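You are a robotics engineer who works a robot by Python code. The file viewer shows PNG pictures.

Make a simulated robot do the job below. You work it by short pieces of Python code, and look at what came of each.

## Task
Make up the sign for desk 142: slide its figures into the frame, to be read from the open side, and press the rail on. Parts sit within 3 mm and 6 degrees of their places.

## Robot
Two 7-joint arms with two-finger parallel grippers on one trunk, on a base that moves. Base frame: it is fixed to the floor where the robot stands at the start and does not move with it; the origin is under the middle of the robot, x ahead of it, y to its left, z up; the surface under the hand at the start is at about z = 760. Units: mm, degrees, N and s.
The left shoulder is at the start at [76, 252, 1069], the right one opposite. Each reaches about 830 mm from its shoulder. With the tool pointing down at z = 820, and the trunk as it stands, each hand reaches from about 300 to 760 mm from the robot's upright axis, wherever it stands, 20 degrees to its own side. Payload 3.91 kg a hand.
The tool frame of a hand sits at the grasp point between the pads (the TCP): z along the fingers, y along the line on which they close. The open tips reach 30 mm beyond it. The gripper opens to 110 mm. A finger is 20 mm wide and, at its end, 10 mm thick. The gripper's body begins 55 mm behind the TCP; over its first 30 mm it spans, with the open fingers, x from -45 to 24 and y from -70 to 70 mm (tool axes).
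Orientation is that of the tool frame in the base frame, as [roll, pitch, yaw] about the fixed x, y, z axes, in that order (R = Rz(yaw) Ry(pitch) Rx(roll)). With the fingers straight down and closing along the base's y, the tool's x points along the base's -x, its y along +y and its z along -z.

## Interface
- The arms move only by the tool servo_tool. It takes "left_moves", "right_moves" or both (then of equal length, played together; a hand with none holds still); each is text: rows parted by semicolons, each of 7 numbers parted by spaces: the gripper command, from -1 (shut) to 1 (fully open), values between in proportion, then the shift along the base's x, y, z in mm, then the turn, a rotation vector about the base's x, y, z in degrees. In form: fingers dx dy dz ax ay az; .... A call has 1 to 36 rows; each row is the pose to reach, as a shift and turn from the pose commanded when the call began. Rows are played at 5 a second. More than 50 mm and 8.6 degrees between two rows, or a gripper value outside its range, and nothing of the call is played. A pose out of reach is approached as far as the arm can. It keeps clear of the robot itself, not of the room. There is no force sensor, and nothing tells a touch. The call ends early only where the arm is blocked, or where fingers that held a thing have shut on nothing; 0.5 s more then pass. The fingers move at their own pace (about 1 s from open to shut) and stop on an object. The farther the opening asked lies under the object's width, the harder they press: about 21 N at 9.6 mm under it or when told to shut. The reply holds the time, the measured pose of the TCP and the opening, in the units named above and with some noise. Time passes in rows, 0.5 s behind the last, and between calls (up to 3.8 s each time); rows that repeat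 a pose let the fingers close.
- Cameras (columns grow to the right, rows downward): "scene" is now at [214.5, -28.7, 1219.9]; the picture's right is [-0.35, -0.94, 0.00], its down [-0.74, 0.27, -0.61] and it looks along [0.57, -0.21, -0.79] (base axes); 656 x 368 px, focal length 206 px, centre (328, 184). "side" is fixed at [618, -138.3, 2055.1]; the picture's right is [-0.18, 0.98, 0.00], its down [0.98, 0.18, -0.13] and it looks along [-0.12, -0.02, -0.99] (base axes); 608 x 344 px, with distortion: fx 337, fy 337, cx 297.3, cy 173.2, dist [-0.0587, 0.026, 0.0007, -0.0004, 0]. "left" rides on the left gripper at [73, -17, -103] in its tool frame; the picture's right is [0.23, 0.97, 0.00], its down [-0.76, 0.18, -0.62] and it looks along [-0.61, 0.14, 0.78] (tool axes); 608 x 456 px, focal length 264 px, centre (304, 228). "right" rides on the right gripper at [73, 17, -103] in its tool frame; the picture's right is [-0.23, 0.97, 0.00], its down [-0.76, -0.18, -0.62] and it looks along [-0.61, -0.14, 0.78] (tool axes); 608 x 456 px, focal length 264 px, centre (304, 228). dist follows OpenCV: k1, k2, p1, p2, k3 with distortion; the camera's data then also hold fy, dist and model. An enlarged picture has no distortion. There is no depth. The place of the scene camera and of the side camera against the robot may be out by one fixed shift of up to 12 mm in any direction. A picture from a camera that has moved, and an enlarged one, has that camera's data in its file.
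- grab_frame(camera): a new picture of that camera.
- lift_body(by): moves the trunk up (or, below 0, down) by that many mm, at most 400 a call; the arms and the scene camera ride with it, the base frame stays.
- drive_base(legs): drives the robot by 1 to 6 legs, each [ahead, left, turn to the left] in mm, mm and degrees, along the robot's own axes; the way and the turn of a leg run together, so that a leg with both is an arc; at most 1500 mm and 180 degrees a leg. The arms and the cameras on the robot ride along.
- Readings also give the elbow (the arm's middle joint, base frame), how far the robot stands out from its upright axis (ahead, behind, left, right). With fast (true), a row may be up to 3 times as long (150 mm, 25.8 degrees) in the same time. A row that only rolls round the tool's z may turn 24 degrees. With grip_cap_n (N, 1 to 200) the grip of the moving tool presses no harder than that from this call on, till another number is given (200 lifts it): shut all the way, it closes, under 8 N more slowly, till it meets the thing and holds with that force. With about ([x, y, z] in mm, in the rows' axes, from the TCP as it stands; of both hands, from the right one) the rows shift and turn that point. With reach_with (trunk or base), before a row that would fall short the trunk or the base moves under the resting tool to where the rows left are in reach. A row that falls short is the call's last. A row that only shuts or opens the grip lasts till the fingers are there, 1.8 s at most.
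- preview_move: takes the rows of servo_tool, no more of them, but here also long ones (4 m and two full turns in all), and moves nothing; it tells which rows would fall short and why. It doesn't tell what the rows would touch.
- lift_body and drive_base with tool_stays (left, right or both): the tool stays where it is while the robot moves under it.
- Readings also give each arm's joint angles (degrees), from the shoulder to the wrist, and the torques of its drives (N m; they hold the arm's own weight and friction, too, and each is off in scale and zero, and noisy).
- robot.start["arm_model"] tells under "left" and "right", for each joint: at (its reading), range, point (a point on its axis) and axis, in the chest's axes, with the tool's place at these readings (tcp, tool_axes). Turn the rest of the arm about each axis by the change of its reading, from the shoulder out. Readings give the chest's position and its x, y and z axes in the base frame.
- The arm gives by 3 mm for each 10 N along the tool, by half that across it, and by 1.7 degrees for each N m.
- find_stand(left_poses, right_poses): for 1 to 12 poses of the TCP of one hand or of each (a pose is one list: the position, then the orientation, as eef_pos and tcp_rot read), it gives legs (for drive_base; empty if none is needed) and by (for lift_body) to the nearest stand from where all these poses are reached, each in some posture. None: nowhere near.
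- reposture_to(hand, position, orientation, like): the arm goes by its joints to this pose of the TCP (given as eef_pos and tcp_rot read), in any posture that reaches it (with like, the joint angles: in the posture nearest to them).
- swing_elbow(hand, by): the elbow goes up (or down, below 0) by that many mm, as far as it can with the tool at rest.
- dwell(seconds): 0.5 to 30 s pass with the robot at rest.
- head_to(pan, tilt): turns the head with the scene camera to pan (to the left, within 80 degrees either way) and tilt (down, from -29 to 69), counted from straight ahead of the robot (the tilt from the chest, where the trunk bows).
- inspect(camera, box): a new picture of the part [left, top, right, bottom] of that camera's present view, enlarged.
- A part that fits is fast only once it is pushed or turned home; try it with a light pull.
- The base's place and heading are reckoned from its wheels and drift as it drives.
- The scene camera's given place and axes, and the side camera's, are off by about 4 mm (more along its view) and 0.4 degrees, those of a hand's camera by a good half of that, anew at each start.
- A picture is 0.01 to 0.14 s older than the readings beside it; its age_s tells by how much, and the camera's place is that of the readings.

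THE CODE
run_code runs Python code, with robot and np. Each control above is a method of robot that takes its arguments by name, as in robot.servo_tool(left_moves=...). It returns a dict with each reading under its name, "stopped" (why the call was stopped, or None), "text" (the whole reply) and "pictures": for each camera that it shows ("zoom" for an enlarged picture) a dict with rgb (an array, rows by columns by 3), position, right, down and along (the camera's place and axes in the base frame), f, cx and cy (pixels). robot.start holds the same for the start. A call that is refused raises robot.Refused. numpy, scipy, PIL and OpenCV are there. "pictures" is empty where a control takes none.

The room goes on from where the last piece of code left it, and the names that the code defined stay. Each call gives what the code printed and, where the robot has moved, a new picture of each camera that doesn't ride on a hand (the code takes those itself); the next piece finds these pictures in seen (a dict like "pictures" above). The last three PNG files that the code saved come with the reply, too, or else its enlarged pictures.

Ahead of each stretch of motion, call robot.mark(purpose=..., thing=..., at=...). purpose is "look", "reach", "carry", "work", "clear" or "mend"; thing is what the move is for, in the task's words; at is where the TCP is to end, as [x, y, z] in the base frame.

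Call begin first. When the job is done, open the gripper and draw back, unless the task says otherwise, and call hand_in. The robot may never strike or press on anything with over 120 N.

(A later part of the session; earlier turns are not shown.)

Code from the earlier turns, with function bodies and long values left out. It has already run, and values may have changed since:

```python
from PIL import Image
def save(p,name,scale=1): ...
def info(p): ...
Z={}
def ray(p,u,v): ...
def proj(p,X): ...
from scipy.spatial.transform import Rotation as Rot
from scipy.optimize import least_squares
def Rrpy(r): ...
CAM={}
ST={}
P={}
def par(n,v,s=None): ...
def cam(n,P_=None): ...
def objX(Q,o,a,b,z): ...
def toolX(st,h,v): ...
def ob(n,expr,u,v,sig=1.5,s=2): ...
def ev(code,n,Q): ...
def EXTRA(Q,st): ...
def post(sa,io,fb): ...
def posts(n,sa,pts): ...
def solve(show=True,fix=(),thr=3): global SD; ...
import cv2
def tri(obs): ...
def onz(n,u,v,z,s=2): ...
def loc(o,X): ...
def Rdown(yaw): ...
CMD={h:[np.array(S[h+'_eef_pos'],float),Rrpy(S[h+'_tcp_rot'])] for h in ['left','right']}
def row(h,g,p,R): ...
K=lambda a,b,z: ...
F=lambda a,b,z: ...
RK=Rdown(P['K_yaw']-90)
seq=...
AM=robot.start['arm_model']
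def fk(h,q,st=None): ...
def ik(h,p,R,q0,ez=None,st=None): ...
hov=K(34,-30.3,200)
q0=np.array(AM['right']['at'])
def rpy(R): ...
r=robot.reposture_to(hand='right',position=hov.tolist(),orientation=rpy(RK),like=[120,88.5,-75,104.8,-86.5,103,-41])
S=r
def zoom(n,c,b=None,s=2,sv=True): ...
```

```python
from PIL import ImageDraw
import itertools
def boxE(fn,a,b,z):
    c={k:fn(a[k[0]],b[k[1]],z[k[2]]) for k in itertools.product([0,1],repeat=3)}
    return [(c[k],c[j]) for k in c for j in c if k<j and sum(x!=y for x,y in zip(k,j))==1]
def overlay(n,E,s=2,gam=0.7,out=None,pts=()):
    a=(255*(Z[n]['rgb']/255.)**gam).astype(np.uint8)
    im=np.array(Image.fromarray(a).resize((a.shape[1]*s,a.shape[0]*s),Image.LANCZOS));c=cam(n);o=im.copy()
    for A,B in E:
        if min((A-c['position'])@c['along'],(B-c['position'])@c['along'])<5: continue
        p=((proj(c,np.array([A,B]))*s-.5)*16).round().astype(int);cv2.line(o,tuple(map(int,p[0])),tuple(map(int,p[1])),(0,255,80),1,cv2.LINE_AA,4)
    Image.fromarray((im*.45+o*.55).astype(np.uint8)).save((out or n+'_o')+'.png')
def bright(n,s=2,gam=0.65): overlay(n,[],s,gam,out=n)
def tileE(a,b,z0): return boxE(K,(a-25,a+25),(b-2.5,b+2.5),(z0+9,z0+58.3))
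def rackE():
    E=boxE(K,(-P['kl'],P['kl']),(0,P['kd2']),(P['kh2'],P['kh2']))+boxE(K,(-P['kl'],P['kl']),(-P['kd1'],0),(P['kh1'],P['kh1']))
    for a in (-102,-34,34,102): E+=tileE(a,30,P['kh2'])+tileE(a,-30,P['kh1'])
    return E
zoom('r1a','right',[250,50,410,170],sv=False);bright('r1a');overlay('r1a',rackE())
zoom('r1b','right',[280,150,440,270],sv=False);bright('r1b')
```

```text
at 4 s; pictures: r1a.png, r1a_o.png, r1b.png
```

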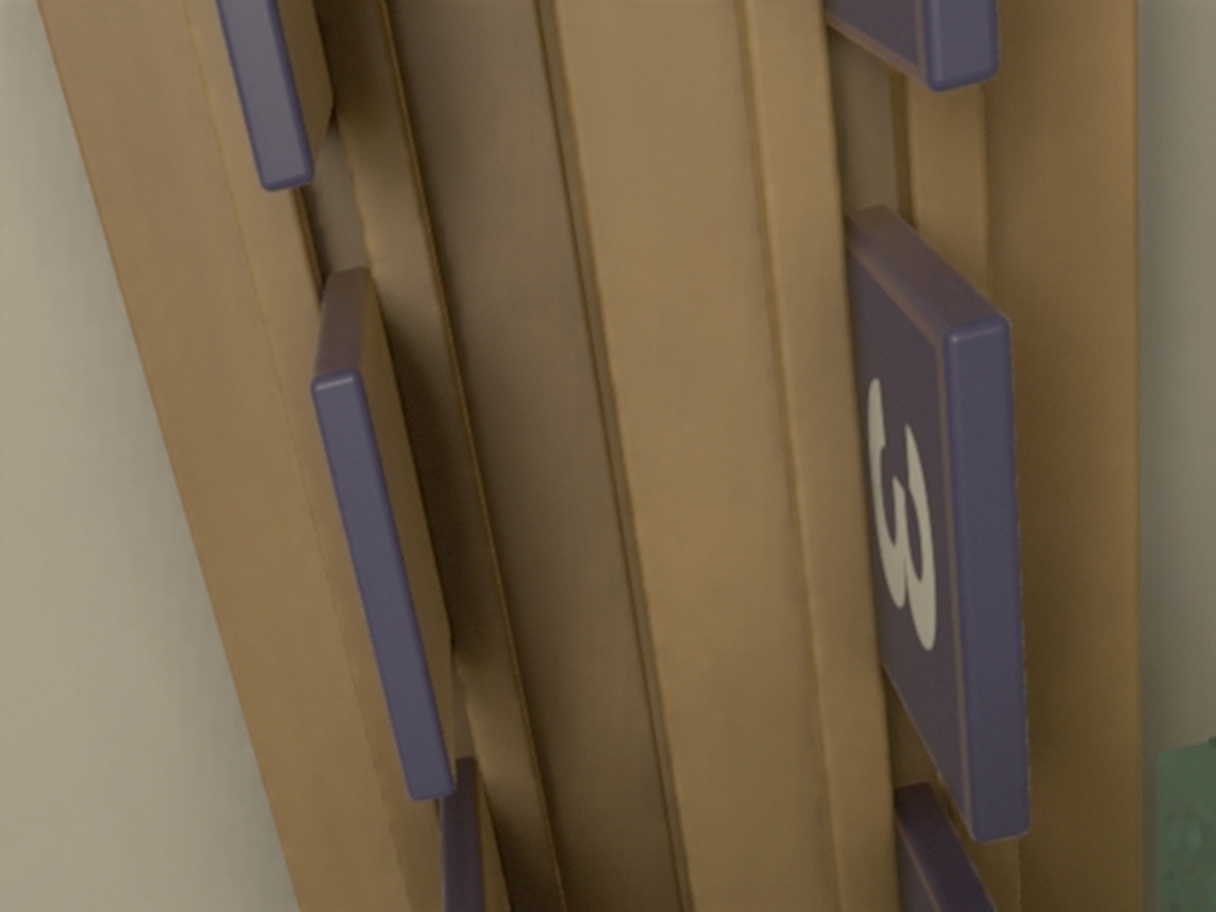

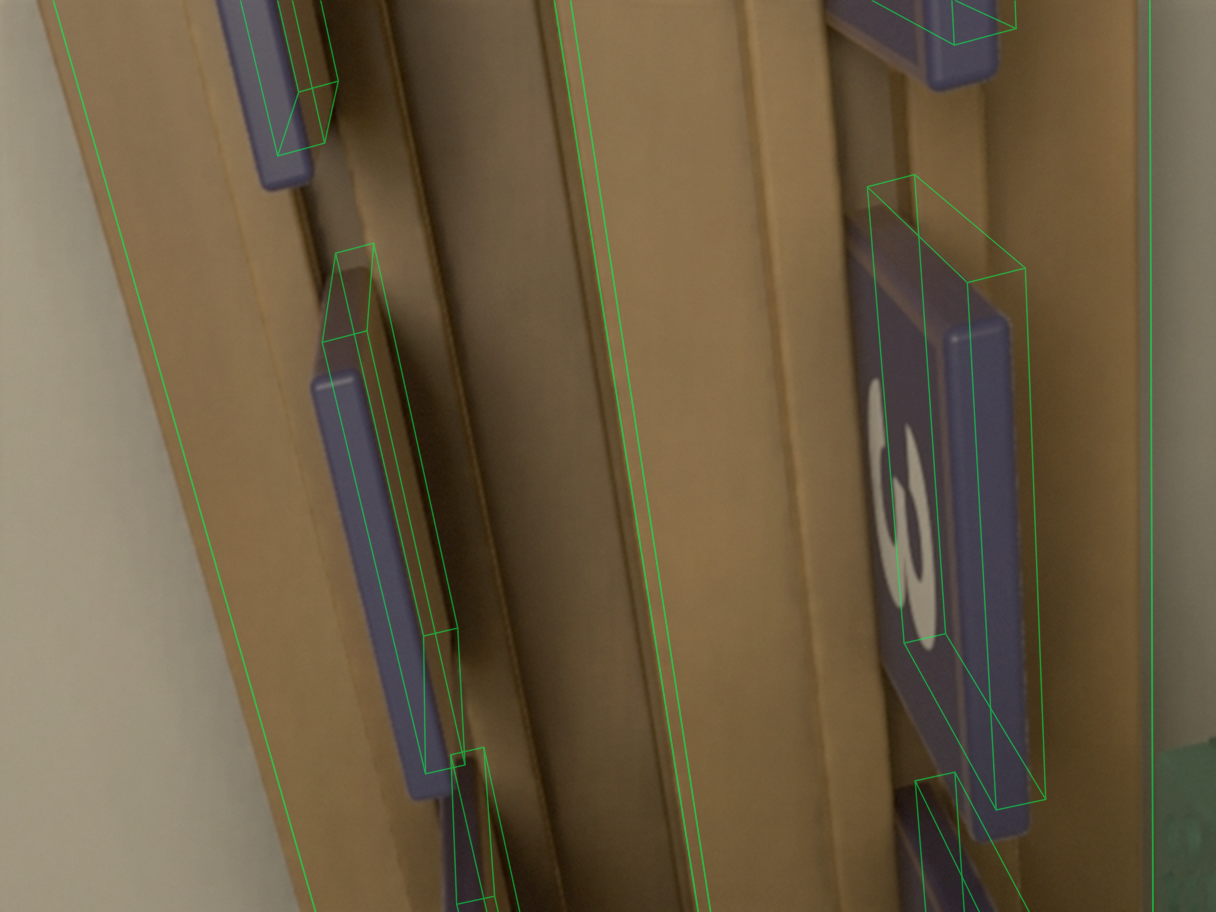

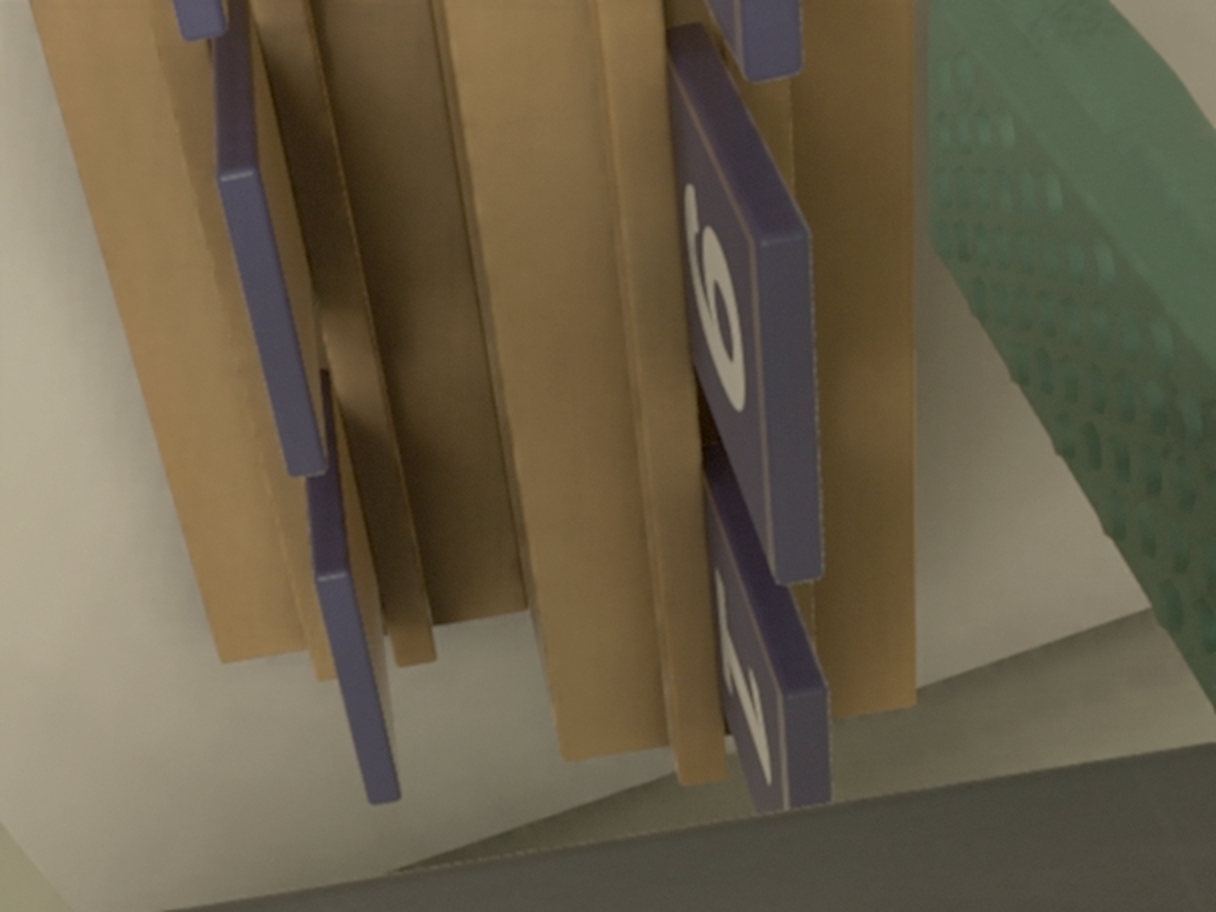

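```python
for k,v in dict(W=25,TH=2.5,H=58.3).items(): par(k,v,1)
TP={'2':(34,-30,'kh1'),'4':(102,30,'kh2'),'1':(-102,30,'kh2'),'3':(34,30,'kh2')}
for k,(a,b,z) in TP.items(): par('a'+k,a,2);par('b'+k,b,1.5)
def tc(k,sa,sb): return f"K(a{k}+({sa})*W,b{k}+({sb})*TH,{TP[k][2]}+H)"
for k,sa,sb,o in [('4',1,1,[('rackA',445,80),('srackA',570,480),('rrack',1046,831)]),('4',-1,1,[('rackA',671,110),('srackA',422,339),('rrack',876,788),('r1a',998,76)]),('4',-1,-1,[('r1a',927,94)]),
 ('4',1,-1,[('rackA',448,97),('srackA',587,463)]),('1',1,1,[('rackB',730,91),('rrack',272,623),('r1b',828,688)]),('1',1,-1,[('r1b',783,695)]),('1',-1,1,[('rackB',969,123),('srack',199,97),('rrack',47,562)]),
 ('2',1,1,[('rackA',708,435),('srackA',591,140),('rrack',882,510),('r1a',359,371)]),('2',-1,1,[('rackA',943,469),('srackA',449,5),('rrack',698,456),('r1a',455,794)]),('2',1,-1,[('rackA',713,457),('srackA',606,124),('r1a',311,381)]),('2',-1,-1,[('r1a',411,802)]),
 ('3',1,-1,[('r1a',944,330),('rackA',760,139),('srackA',383,272)]),('3',1,1,[('r1a',1009,316),('rackA',757,122),('srackA',366,289)]),('3',-1,1,[('r1a',1030,832),('rackA',991,153),('srackA',221,149)]),('3',-1,-1,[('r1a',974,842)])]:
    for n,u,v in o: ob(n,tc(k,sa,sb),u,v,2)
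ob('r1b',"K(-kl,-kd1,kh1)",222,663,2);ob('r1b',"K(-kl,0,kh2)",564,761,2);ob('r1b',"K(-kl,kd2,kh2)",916,706,2)
solve()
```

```text
rms 0.8226595530063191
  out rfing tip('right',-1,-1) [-3.36 -0.44]
  out rfing tip('right',1,-1) [-3.52 -0.23]
scene_tx=-4.06±0.50, scene_rx=-0.51±0.08, scene_ty=7.40±0.75, scene_ry=0.22±0.06, scene_tz=1.84±0.86, scene_rz=-0.37±0.04, side_tx=0.09±3.40, side_rx=-0.19±0.17, side_ty=2.95±3.63, side_ry=0.13±0.16, side_tz=1.79±1.42, side_rz=-0.21±0.07, left_tx=-1.46±0.23, left_rx=-0.08±0.10, left_ty=4.25±0.63, left_ry=0.11±0.08, left_tz=-1.16±0.76, left_rz=0.12±0.06, right_tx=1.62±0.20, right_rx=0.30±0.07, right_ty=0.33±0.60, right_ry=-0.08±0.05, right_tz=-1.12±0.71, right_rz=0.09±0.06, zt=758.76±0.98, F_x=480.07±0.37, F_y=-155.92±0.20, F_yaw=-7.84±0.07, pa=91.58±0.09, pw=9.46±0.06, pd=7.52±0.06, hp=70.72±0.38, hg=77.72±0.46, hw=51.88±0.40, ta=28.10±0.10, tw=5.89±0.08, tb=-6.02±0.12, fw=9.53±0.23, fe=1.41±0.22, fL=30.75±0.87, sx=24.60±0.28, sz=-64.34±0.88, sy1=45.68±0.16, sy2=25.10±0.13, c1_x=532.81±0.40, c1_y=-261.70±0.30, c2_x=474.08±0.35, c2_y=-442.62±0.37, c3_x=600.00±300.00, c3_y=-230.00±300.00, K_x=413.71±0.19, K_y=-571.73±0.26, K_yaw=-32.22±0.08, kl=139.86±0.17, kh2=49.50±0.47, kh1=7.61±0.53, kd1=60.33±0.32, kd2=59.33±0.31, W=24.86±0.06, TH=2.84±0.06, H=58.11±0.33, a2=34.08±0.25, b2=-30.42±0.25, a4=102.18±0.25, b4=29.92±0.28, a1=-102.77±0.31, b1=29.66±0.27, a3=33.94±0.24, b3=29.99±0.26
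at 4 s; pictures: none, as the robot has not moved
```

```python
from scipy.spatial.transform import Slerp
G={'left':1.0,'right':1.0}
def gv(gap): return gap/55.-1
def curve(pts,rad):
    pts=[np.array(p,float) for p in pts];out=[pts[0]]
    for i in range(1,len(pts)-1):
        a,b,c=pts[i-1:i+2];la,lc=np.linalg.norm(a-b),np.linalg.norm(c-b);rr=rad[i-1] if hasattr(rad,'__len__') else rad
        A=b+(a-b)*min(rr/la,.5 if i>1 else 1);C=b+(c-b)*min(rr/lc,.5 if i<len(pts)-2 else 1)
        out+=[(1-t)**2*A+2*t*(1-t)*b+t*t*C for t in np.linspace(0,1,15)]
    out.append(pts[-1]);out=np.array(out);s=np.r_[0,np.cumsum(np.linalg.norm(np.diff(out,axis=0),axis=1)+1e-9)]
    return lambda u:np.array([np.interp(u*s[-1],s,out[:,k]) for k in range(3)])
def plan(h,pts,N,R=None,g=None,rad=40,rspan=(0,1),gspan=(0,1)):
    p0,R0=CMD[h];R=R0 if R is None else R;g=G[h] if g is None else g
    cv=curve([p0]+list(pts),rad);sl=Slerp([0,1],Rot.from_matrix([R0,R]));out=[]
    for i in range(1,N+1):
        t=i/N;u=.5-.5*np.cos(np.pi*t)
        ur=np.clip((u-rspan[0])/(rspan[1]-rspan[0]),0,1);ug=np.clip((t-gspan[0])/(gspan[1]-gspan[0]),0,1)
        out.append((G[h]+(g-G[h])*ug,cv(u),sl(ur).as_matrix()))
    return out
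def play(preview=False,show=True,kw={},**pl):
    global S
    N=max(len(v) for v in pl.values());pl={h:v+[v[-1]]*(N-len(v)) for h,v in pl.items()}
    args={h+'_moves':';'.join(row(h,*x) for x in v) for h,v in pl.items()}
    if preview: t=robot.preview_move(**args)['text'];print(t);return t
    r=robot.servo_tool(**args,**kw);S=r
    for h,v in pl.items():
        G[h]=v[-1][0];CMD[h]=[np.array(v[-1][1]),v[-1][2]]
        if show: print(h,'t',r['time_s'],'pos',r[h+'_eef_pos'],'err',np.array(r[h+'_eef_pos'])-CMD[h][0],Rot.from_matrix(Rrpy(r[h+'_tcp_rot'])@CMD[h][1].T).as_rotvec(degrees=True),'gap',r[h+'_finger_gap'],'\n  q',r[h+'_joint angles'],'tq',r[h+'_joint torques'],'elbow',r[h+'_elbow'])
    if r['stopped']: print('STOPPED',r['stopped'],r['text'])
    return r
RK=Rdown(P['K_yaw']-90);RF=Rdown(P['F_yaw']-90)
top2=P['kh1']+P['H']
pr=plan('right',[K(P['a2'],P['b2'],top2+30+6)],17,RK,gv(26),gspan=(0,.3))
pl=plan('left',[[500,420,1000]],17,Rdown(87),gv(44))
if 'every row' in play(True,right=pr,left=pl): play(right=pr,left=pl)
def rackE():
    E=boxE(K,(-P['kl'],P['kl']),(0,P['kd2']),(P['kh2'],P['kh2']))
    for k in TP: E+=boxE(K,(P['a'+k]-P['W'],P['a'+k]+P['W']),(P['b'+k]-P['TH'],P['b'+k]+P['TH']),(P[TP[k][2]],P[TP[k][2]]+P['H']))
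    return E
zoom('r2','right',[190,90,430,270],sv=False);bright('r2');overlay('r2',rackE())
```

```text
every row is in reach
right t 7.4 pos [405.8, -526.8, 859.7] err [-0.35 -0.12 -0.78] [0.02 0.22 0.02] gap 26.0 
  q [80.9, 90.2, -53.0, 106.6, -90.8, 86.5, -41.4] tq [9.83, 10.24, 11.61, 0.22, -0.05, -0.09, -0.04] elbow [104.7, -589.2, 1072.7]
left t 7.4 pos [498.1, 422.0, 1001.1] err [-1.9  2.   1.1] [-0.11 -0.09 -0.3 ] gap 44.1 
  q [143.2, 66.9, -97.4, 96.6, -80.2, 101.2, -63.1] tq [12.28, -4.63, 7.8, -0.9, 0.03, -0.02, 0.04] elbow [226.3, 545.1, 1125.0]
at 7 s; pictures: scene, side, r2.png, r2_o.png
```

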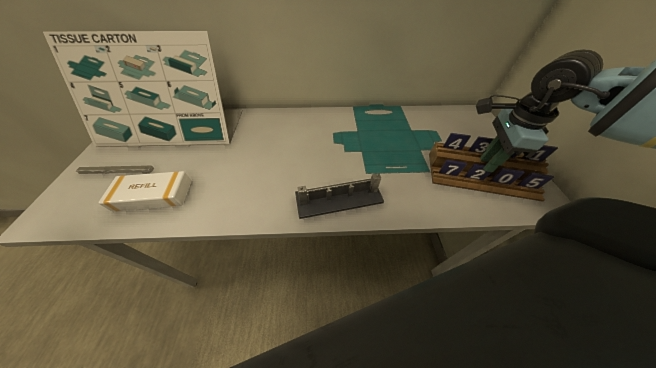

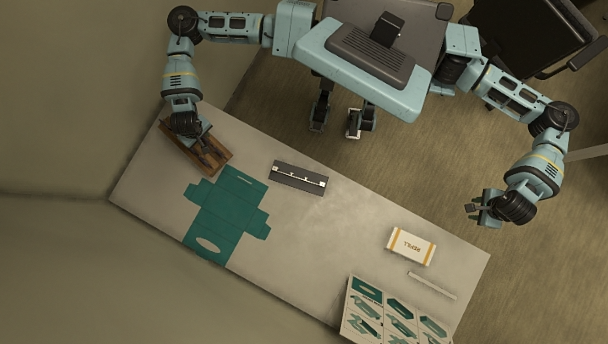

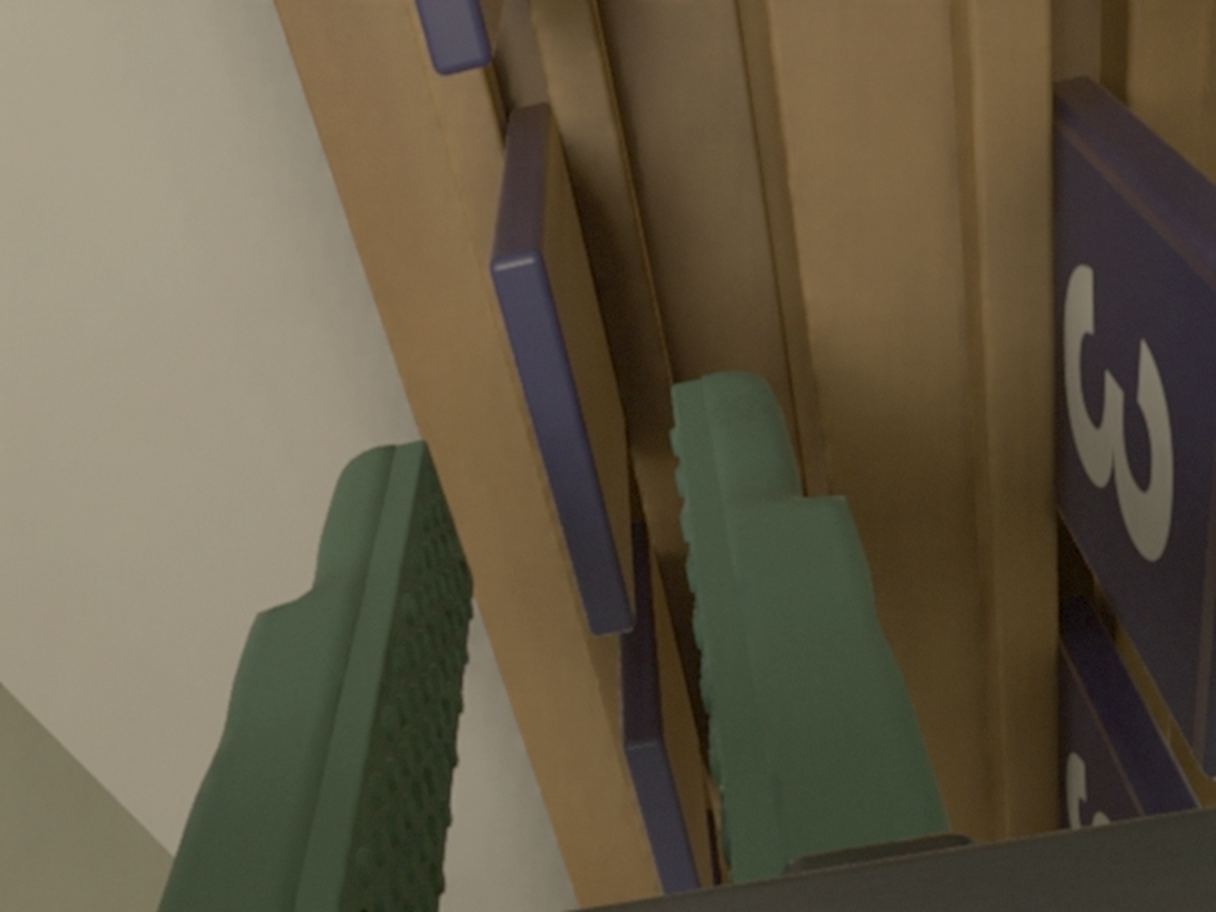

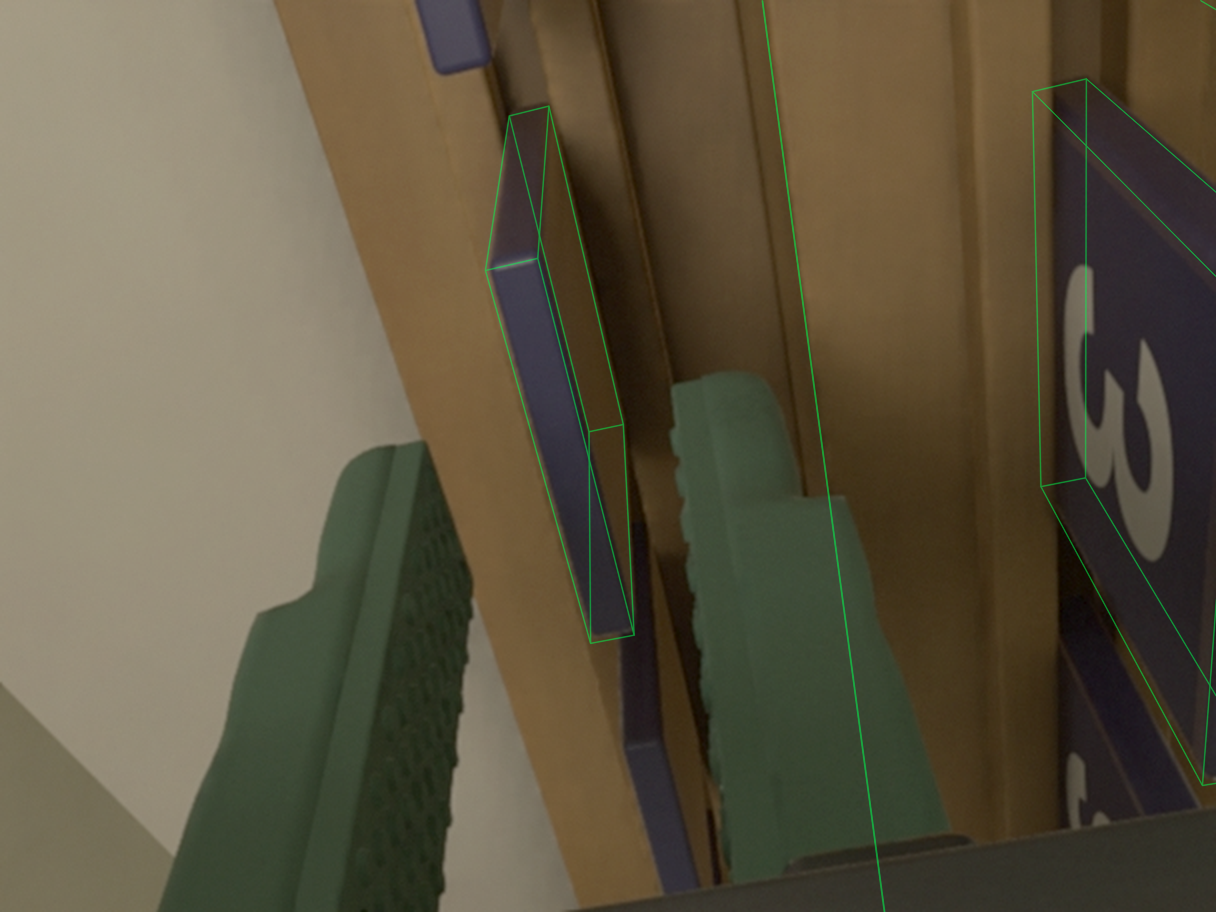

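```python
for sa,sb,u,v in [(1,-1,490,268),(1,1,541,256),(-1,1,633,629),(-1,-1,591,637)]: ob('r2',tc('2',sa,sb),u,v,1.5)
ob('r2',"K(a2+W,b2+TH,kh1)",549,102,2);ob('r2',"K(a2+W,b2-TH,kh1)",511,110,2);ob('r2',"K(a3+W,b3+TH,kh2)",1086,76,2)
ob('r2',"tip('right',1,-1)",426,441,2);ob('r2',"tip('right',1,1)",672,385,2)
solve()
def fingE(h,st):
    g=st[h+'_finger_gap']/2+P['fe'];fn=lambda x,y,z:toolX(st,h,[x,y,z])
    return boxE(fn,(-P['fw'],P['fw']),(g,g+9),(0,P['fL']))+boxE(fn,(-P['fw'],P['fw']),(-g,-g-9),(0,P['fL']))
zoom('s2','scene',[430,135,540,197],sv=False);bright('s2');overlay('s2',rackE()+fingE('right',S))
print(loc('K',S['right_eef_pos']))
```

```text
rms 0.8777792344428262
  out rfing tip('right',-1,-1) [-3.51 -0.65]
  out rfing tip('right',1,-1) [-3.21 -0.07]
scene_tx=-4.14±0.49, scene_rx=-0.60±0.07, scene_ty=6.89±0.72, scene_ry=0.21±0.06, scene_tz=1.78±0.85, scene_rz=-0.37±0.04, side_tx=0.15±3.38, side_rx=-0.18±0.17, side_ty=2.90±3.61, side_ry=0.14±0.16, side_tz=1.42±1.41, side_rz=-0.23±0.07, left_tx=-1.56±0.22, left_rx=0.00±0.10, left_ty=4.54±0.62, left_ry=0.16±0.08, left_tz=-0.98±0.76, left_rz=0.14±0.06, right_tx=1.43±0.18, right_rx=0.41±0.05, right_ty=0.78±0.57, right_ry=-0.05±0.05, right_tz=-1.01±0.71, right_rz=0.08±0.05, zt=758.48±0.97, F_x=479.94±0.36, F_y=-155.75±0.18, F_yaw=-7.84±0.07, pa=91.58±0.09, pw=9.46±0.06, pd=7.52±0.06, hp=70.91±0.37, hg=77.93±0.46, hw=52.14±0.39, ta=28.09±0.10, tw=5.89±0.08, tb=-6.07±0.12, fw=9.65±0.17, fe=1.16±0.15, fL=30.78±0.87, sx=24.32±0.25, sz=-64.35±0.88, sy1=45.66±0.16, sy2=25.08±0.13, c1_x=532.62±0.39, c1_y=-261.50±0.29, c2_x=473.99±0.34, c2_y=-442.57±0.37, c3_x=600.00±300.00, c3_y=-230.00±300.00, K_x=413.66±0.19, K_y=-571.96±0.24, K_yaw=-32.22±0.08, kl=140.01±0.16, kh2=49.20±0.46, kh1=7.01±0.51, kd1=60.39±0.32, kd2=59.37±0.31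, W=24.84±0.06, TH=2.83±0.05, H=58.39±0.28, a2=34.27±0.23, b2=-30.45±0.24, a4=102.33±0.24, b4=29.84±0.27, a1=-102.68±0.29, b1=29.62±0.27, a3=34.08±0.22, b3=29.93±0.24
[ 34.02 -30.73 101.22]
at 7 s; pictures: s2.png, s2_o.png
```

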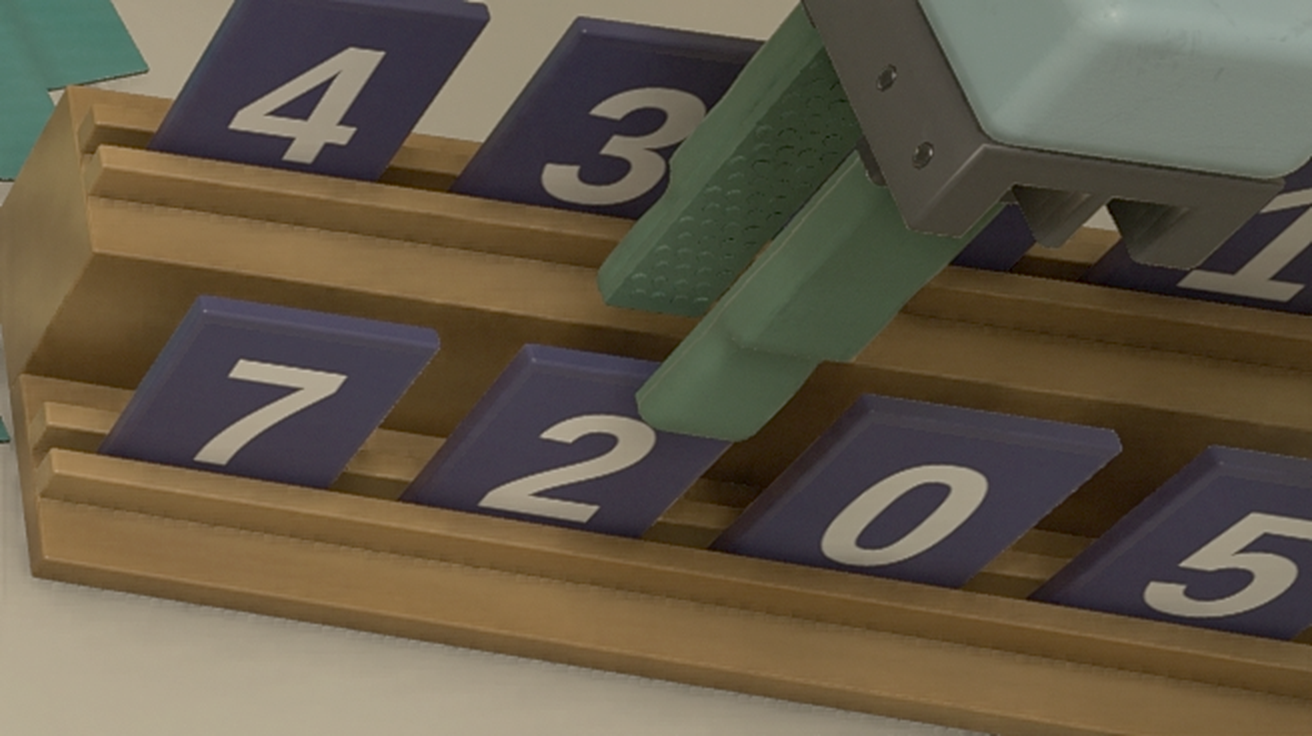

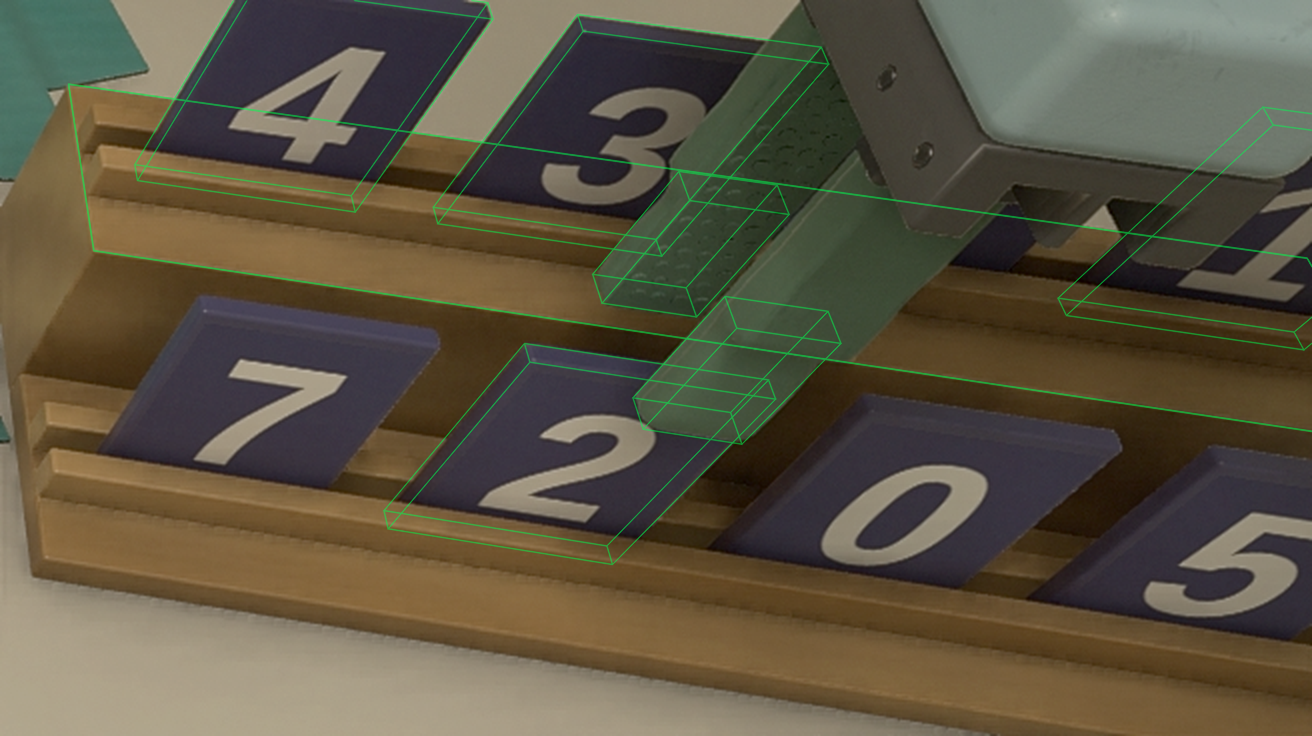

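```python
top2=P['kh1']+P['H']
pg=K(P['a2'],P['b2']+0.2,top2+16.5)
pr=plan('right',[pg],4,RK,gv(20));pr+=[(-1,pg,RK)]
play(right=pr)
zoom('r3','right',[190,90,430,270],sv=False);bright('r3');overlay('r3',rackE())
```

```text
right t 9.0 pos [407.8, -527.1, 839.1] err [ 1.47 -0.26 -1.28] [-0.08  0.05  0.02] gap 5.0 
  q [78.9, 89.9, -54.3, 106.2, -92.2, 83.3, -41.4] tq [10.82, 10.34, 12.06, -0.28, 0.01, -0.1, -0.1] elbow [108.3, -583.1, 1066.4]
at 9 s; pictures: scene, side, r3.png, r3_o.png
```

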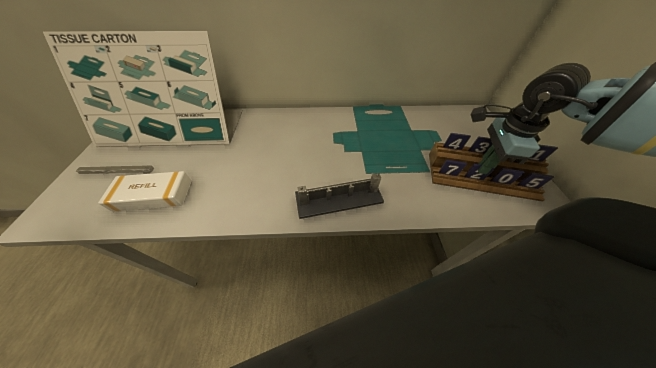

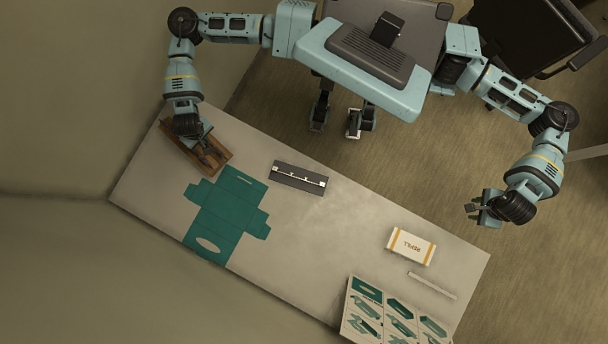

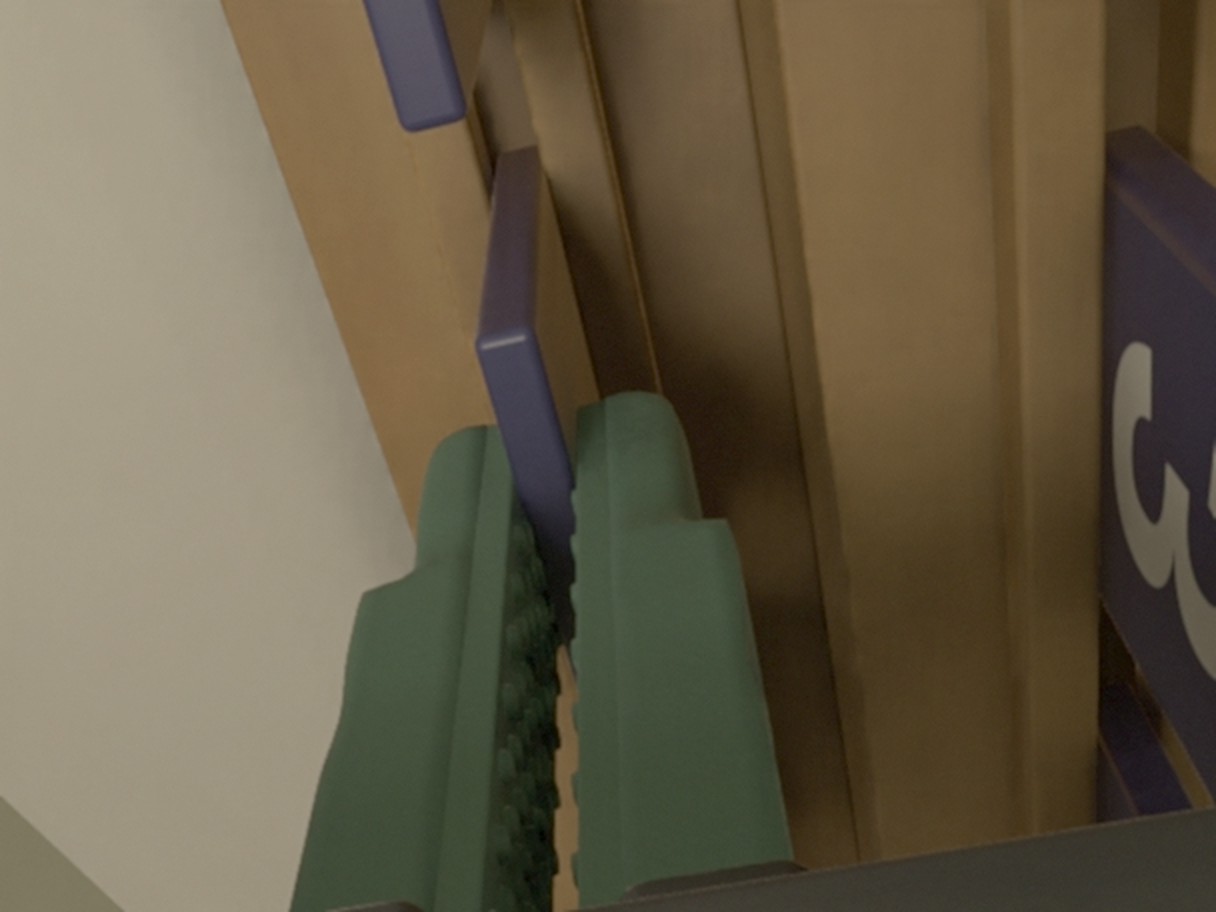

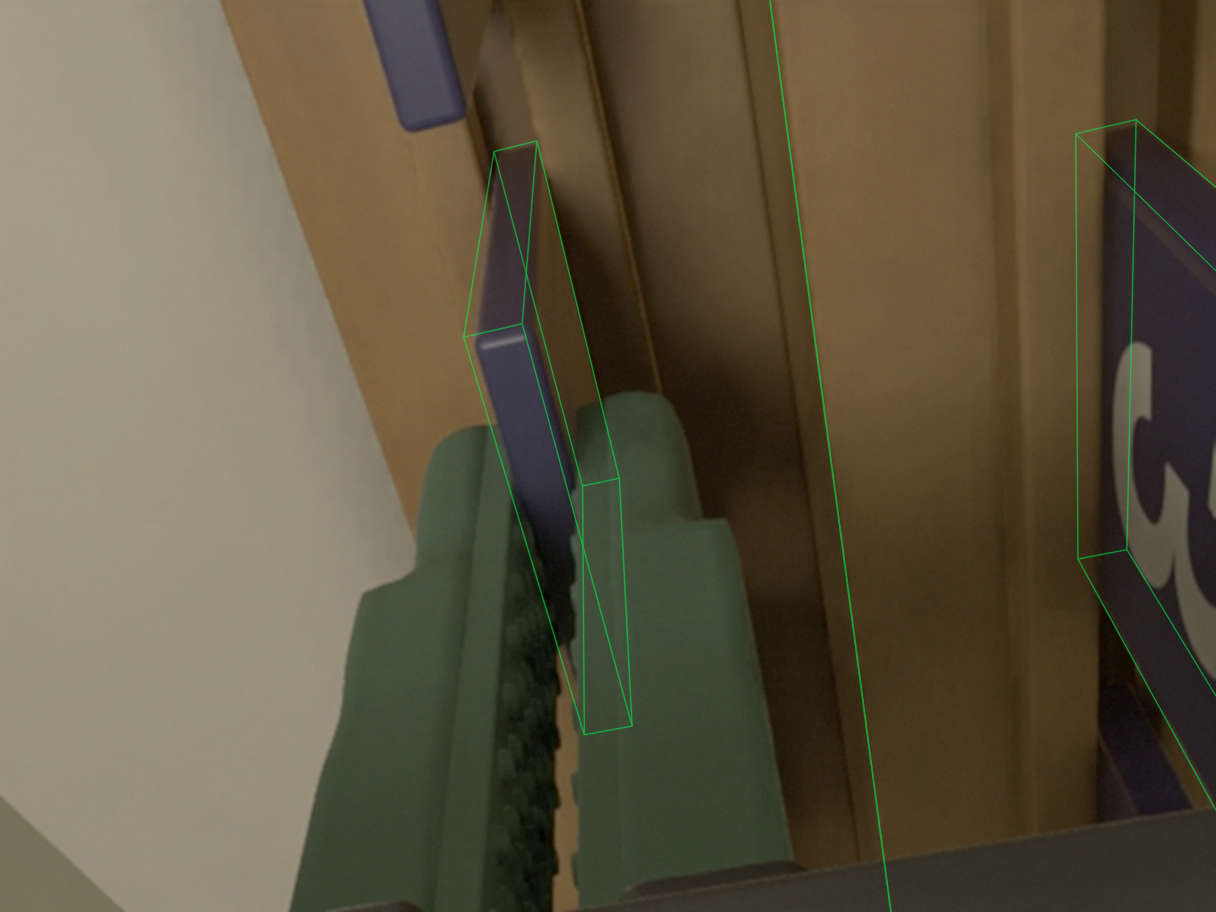

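```python
print(S['chest position'],S['chest axes'],ST['r2']['chest position'],ST['r2']['chest axes'],S['robot x, y, heading'],ST['r2']['robot x, y, heading'])
RF=Rdown(P['F_yaw']-90)
robot.mark(purpose='carry',thing='figure 2',at=F(-56,0,86).round(1).tolist())
p0=CMD['right'][0];tg=F(-52.5,0,P['hw']+74+7)
pr=plan('right',[p0+[0,0,105],F(-52.5,0,190),tg],20,RF,rad=[45,35])
if 'every row' in play(True,right=pr): play(right=pr)
def frameE():
    E=[];hw=P['hw'];pin=P['pa']-P['pw']
    for s in (1,-1):
        E+=boxE(F,(s*P['pa']-P['pw'],s*P['pa']+P['pw']),(-P['pd'],P['pd']),(12,P['hp']))
        E+=boxE(F,(s*P['ta']-P['tw'],s*P['ta']+P['tw']),(P['tb'],-3.2),(hw,hw))+boxE(F,(s*P['ta']-2.5,s*P['ta']+2.5),(3.2,-3.2),(hw,hw))
    return E+boxE(F,(-pin,pin),(3.2,6.2),(hw,hw))
def heldE(st,dx=0,dy=0,zb=73.7): return boxE(lambda x,y,z:toolX(st,'right',[x,y,z]),(dx-25,dx+25),(dy-2.5,dy+2.5),(zb-58,zb))
zoom('r4','right',[220,80,380,200],sv=False);bright('r4');overlay('r4',frameE()+heldE(S))
zoom('s4','scene',[300,140,410,202],sv=False);overlay('s4',frameE()+heldE(S))
print(loc('F',S['right_eef_pos']))
```

```text
[57.7, -0.1, 1081.7] [[0.8507, 0.0, -0.5256], [0.0, 1.0, 0.0], [0.5256, 0.0, 0.8507]] [57.7, -0.0, 1081.7] [[0.8507, 0.0, -0.5256], [0.0, 1.0, -0.0001], [0.5256, 0.0001, 0.8507]] [-0.8, -1.5, -0.1] [-0.8, -1.5, -0.1]
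every row is in reach
right t 13.3 pos [472.1, -207.7, 890.6] err [-0.68  0.06 -1.02] [-0.07  0.21 -0.16] gap 5.0 
  q [113.1, 46.8, -77.8, 113.9, -92.8, 97.9, -15.7] tq [19.69, 0.09, 11.44, 0.58, -0.03, -0.12, -0.06] elbow [323.1, -474.2, 1040.4]
[-52.53  -0.68 132.12]
at 13 s; pictures: scene, side, r4.png, r4_o.png, s4_o.png
```

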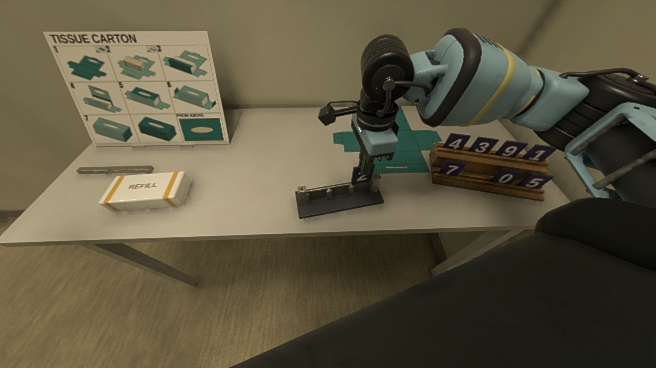

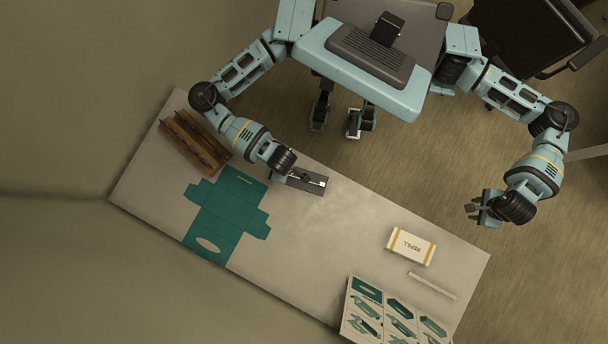

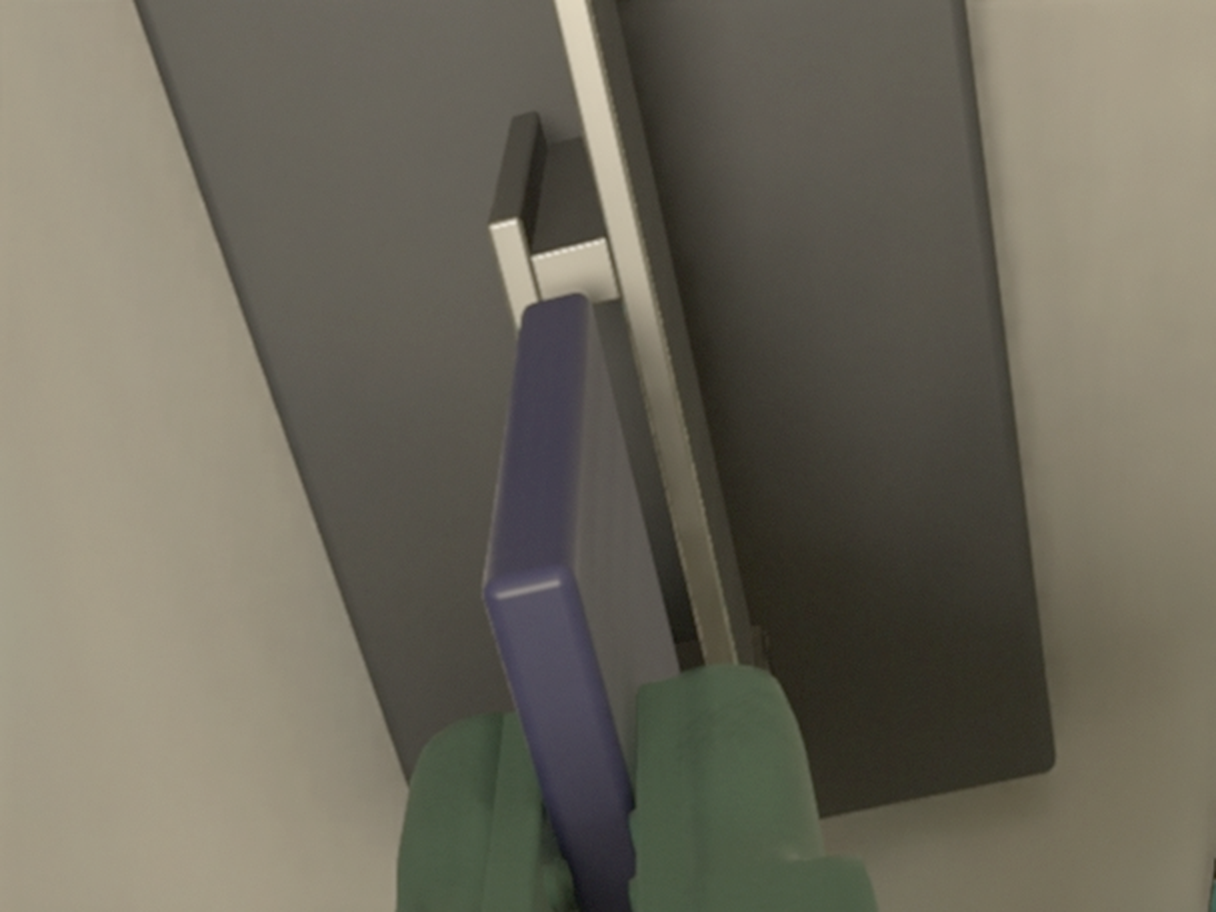

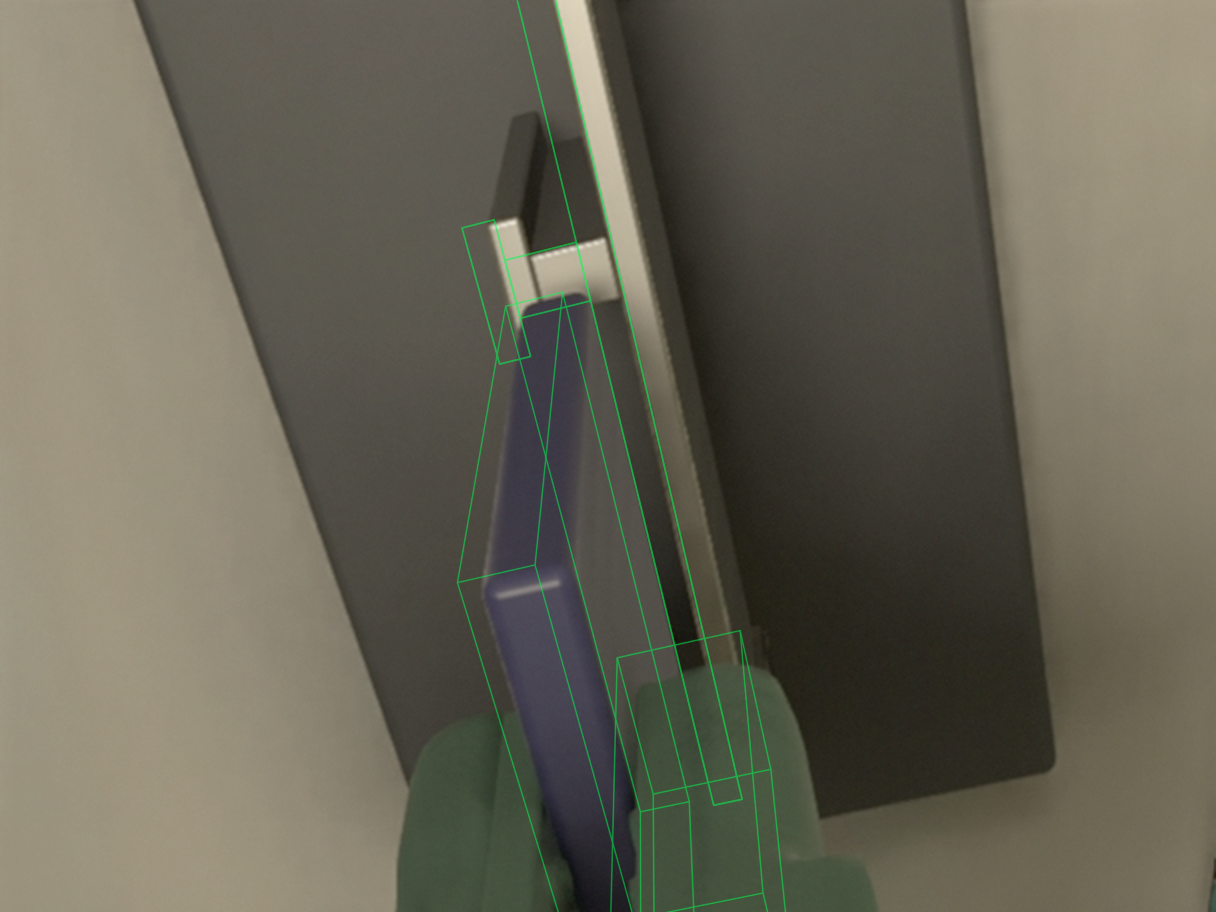

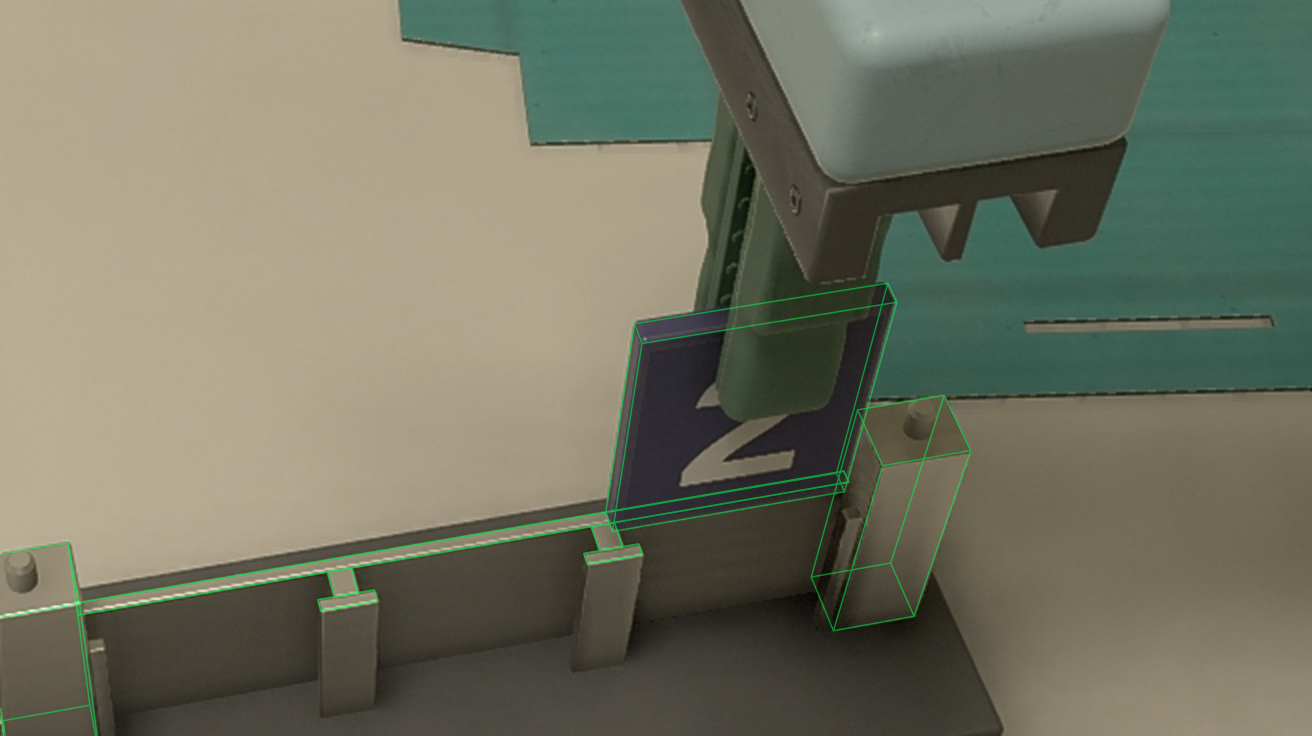

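```python
zoom('r5','right',[220,80,380,200],sv=False);zoom('r5b','right',[200,0,400,150],sv=False)
for n in ['right0','r1','r1a','r2','r3','r4','r5','r5b']:
    st=ST[n];R=Rrpy(st['right_tcp_rot']);p=Z[n]
    print(n,p['position'],R.T@(p['position']-st['right_eef_pos']),(R.T@p['along']*1000),(R.T@p['right']*1000),p['age_s'])
overlay('r5',frameE()+heldE(S));bright('r5b')
zoom('s5','scene',[290,145,400,207],sv=False);bright('s5')
```

```text
right0 [ 314.7 -449.5 1113.3] [  74.    16.4 -102. ] [-607.5 -141.3  781.5] [-226.3  974.    -0. ] 0.026
r1 [ 461.6 -474.3 1062.3] [  71.09   16.62 -102.58] [-605.26 -142.67  783.17] [-228.34  973.59    1.  ] 0.042
r1a [ 461.6 -474.3 1062.3] [  71.09   16.62 -102.58] [-605.26 -142.67  783.17] [-228.34  973.59    1.  ] 0.042
r2 [ 459.7 -474.   961.4] [  73.22   17.12 -101.89] [-607.57 -141.35  781.56] [-226.64  973.99   -0.  ] 0.028
r3 [ 459.6 -475.2  941.6] [  71.34   16.18 -102.62] [-606.88 -142.61  781.86] [-228.77  973.43   -0.  ] 0.034
r4 [ 500.9 -139.   992.3] [  71.86   18.6  -101.89] [-606.9  -142.03  782.06] [-228.01  973.61   -0.1 ] 0.048
r5 [ 500.9 -139.   992.3] [  71.86   18.6  -101.89] [-606.9  -142.03  782.06] [-228.01  973.61   -0.1 ] 0.048
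r5b [ 500.9 -139.   992.3] [  71.86   18.6  -101.89] [-606.9  -142.03  782.06] [-228.01  973.61   -0.1 ] 0.048
at 13 s; pictures: r5_o.png, r5b.png, s5.png
```

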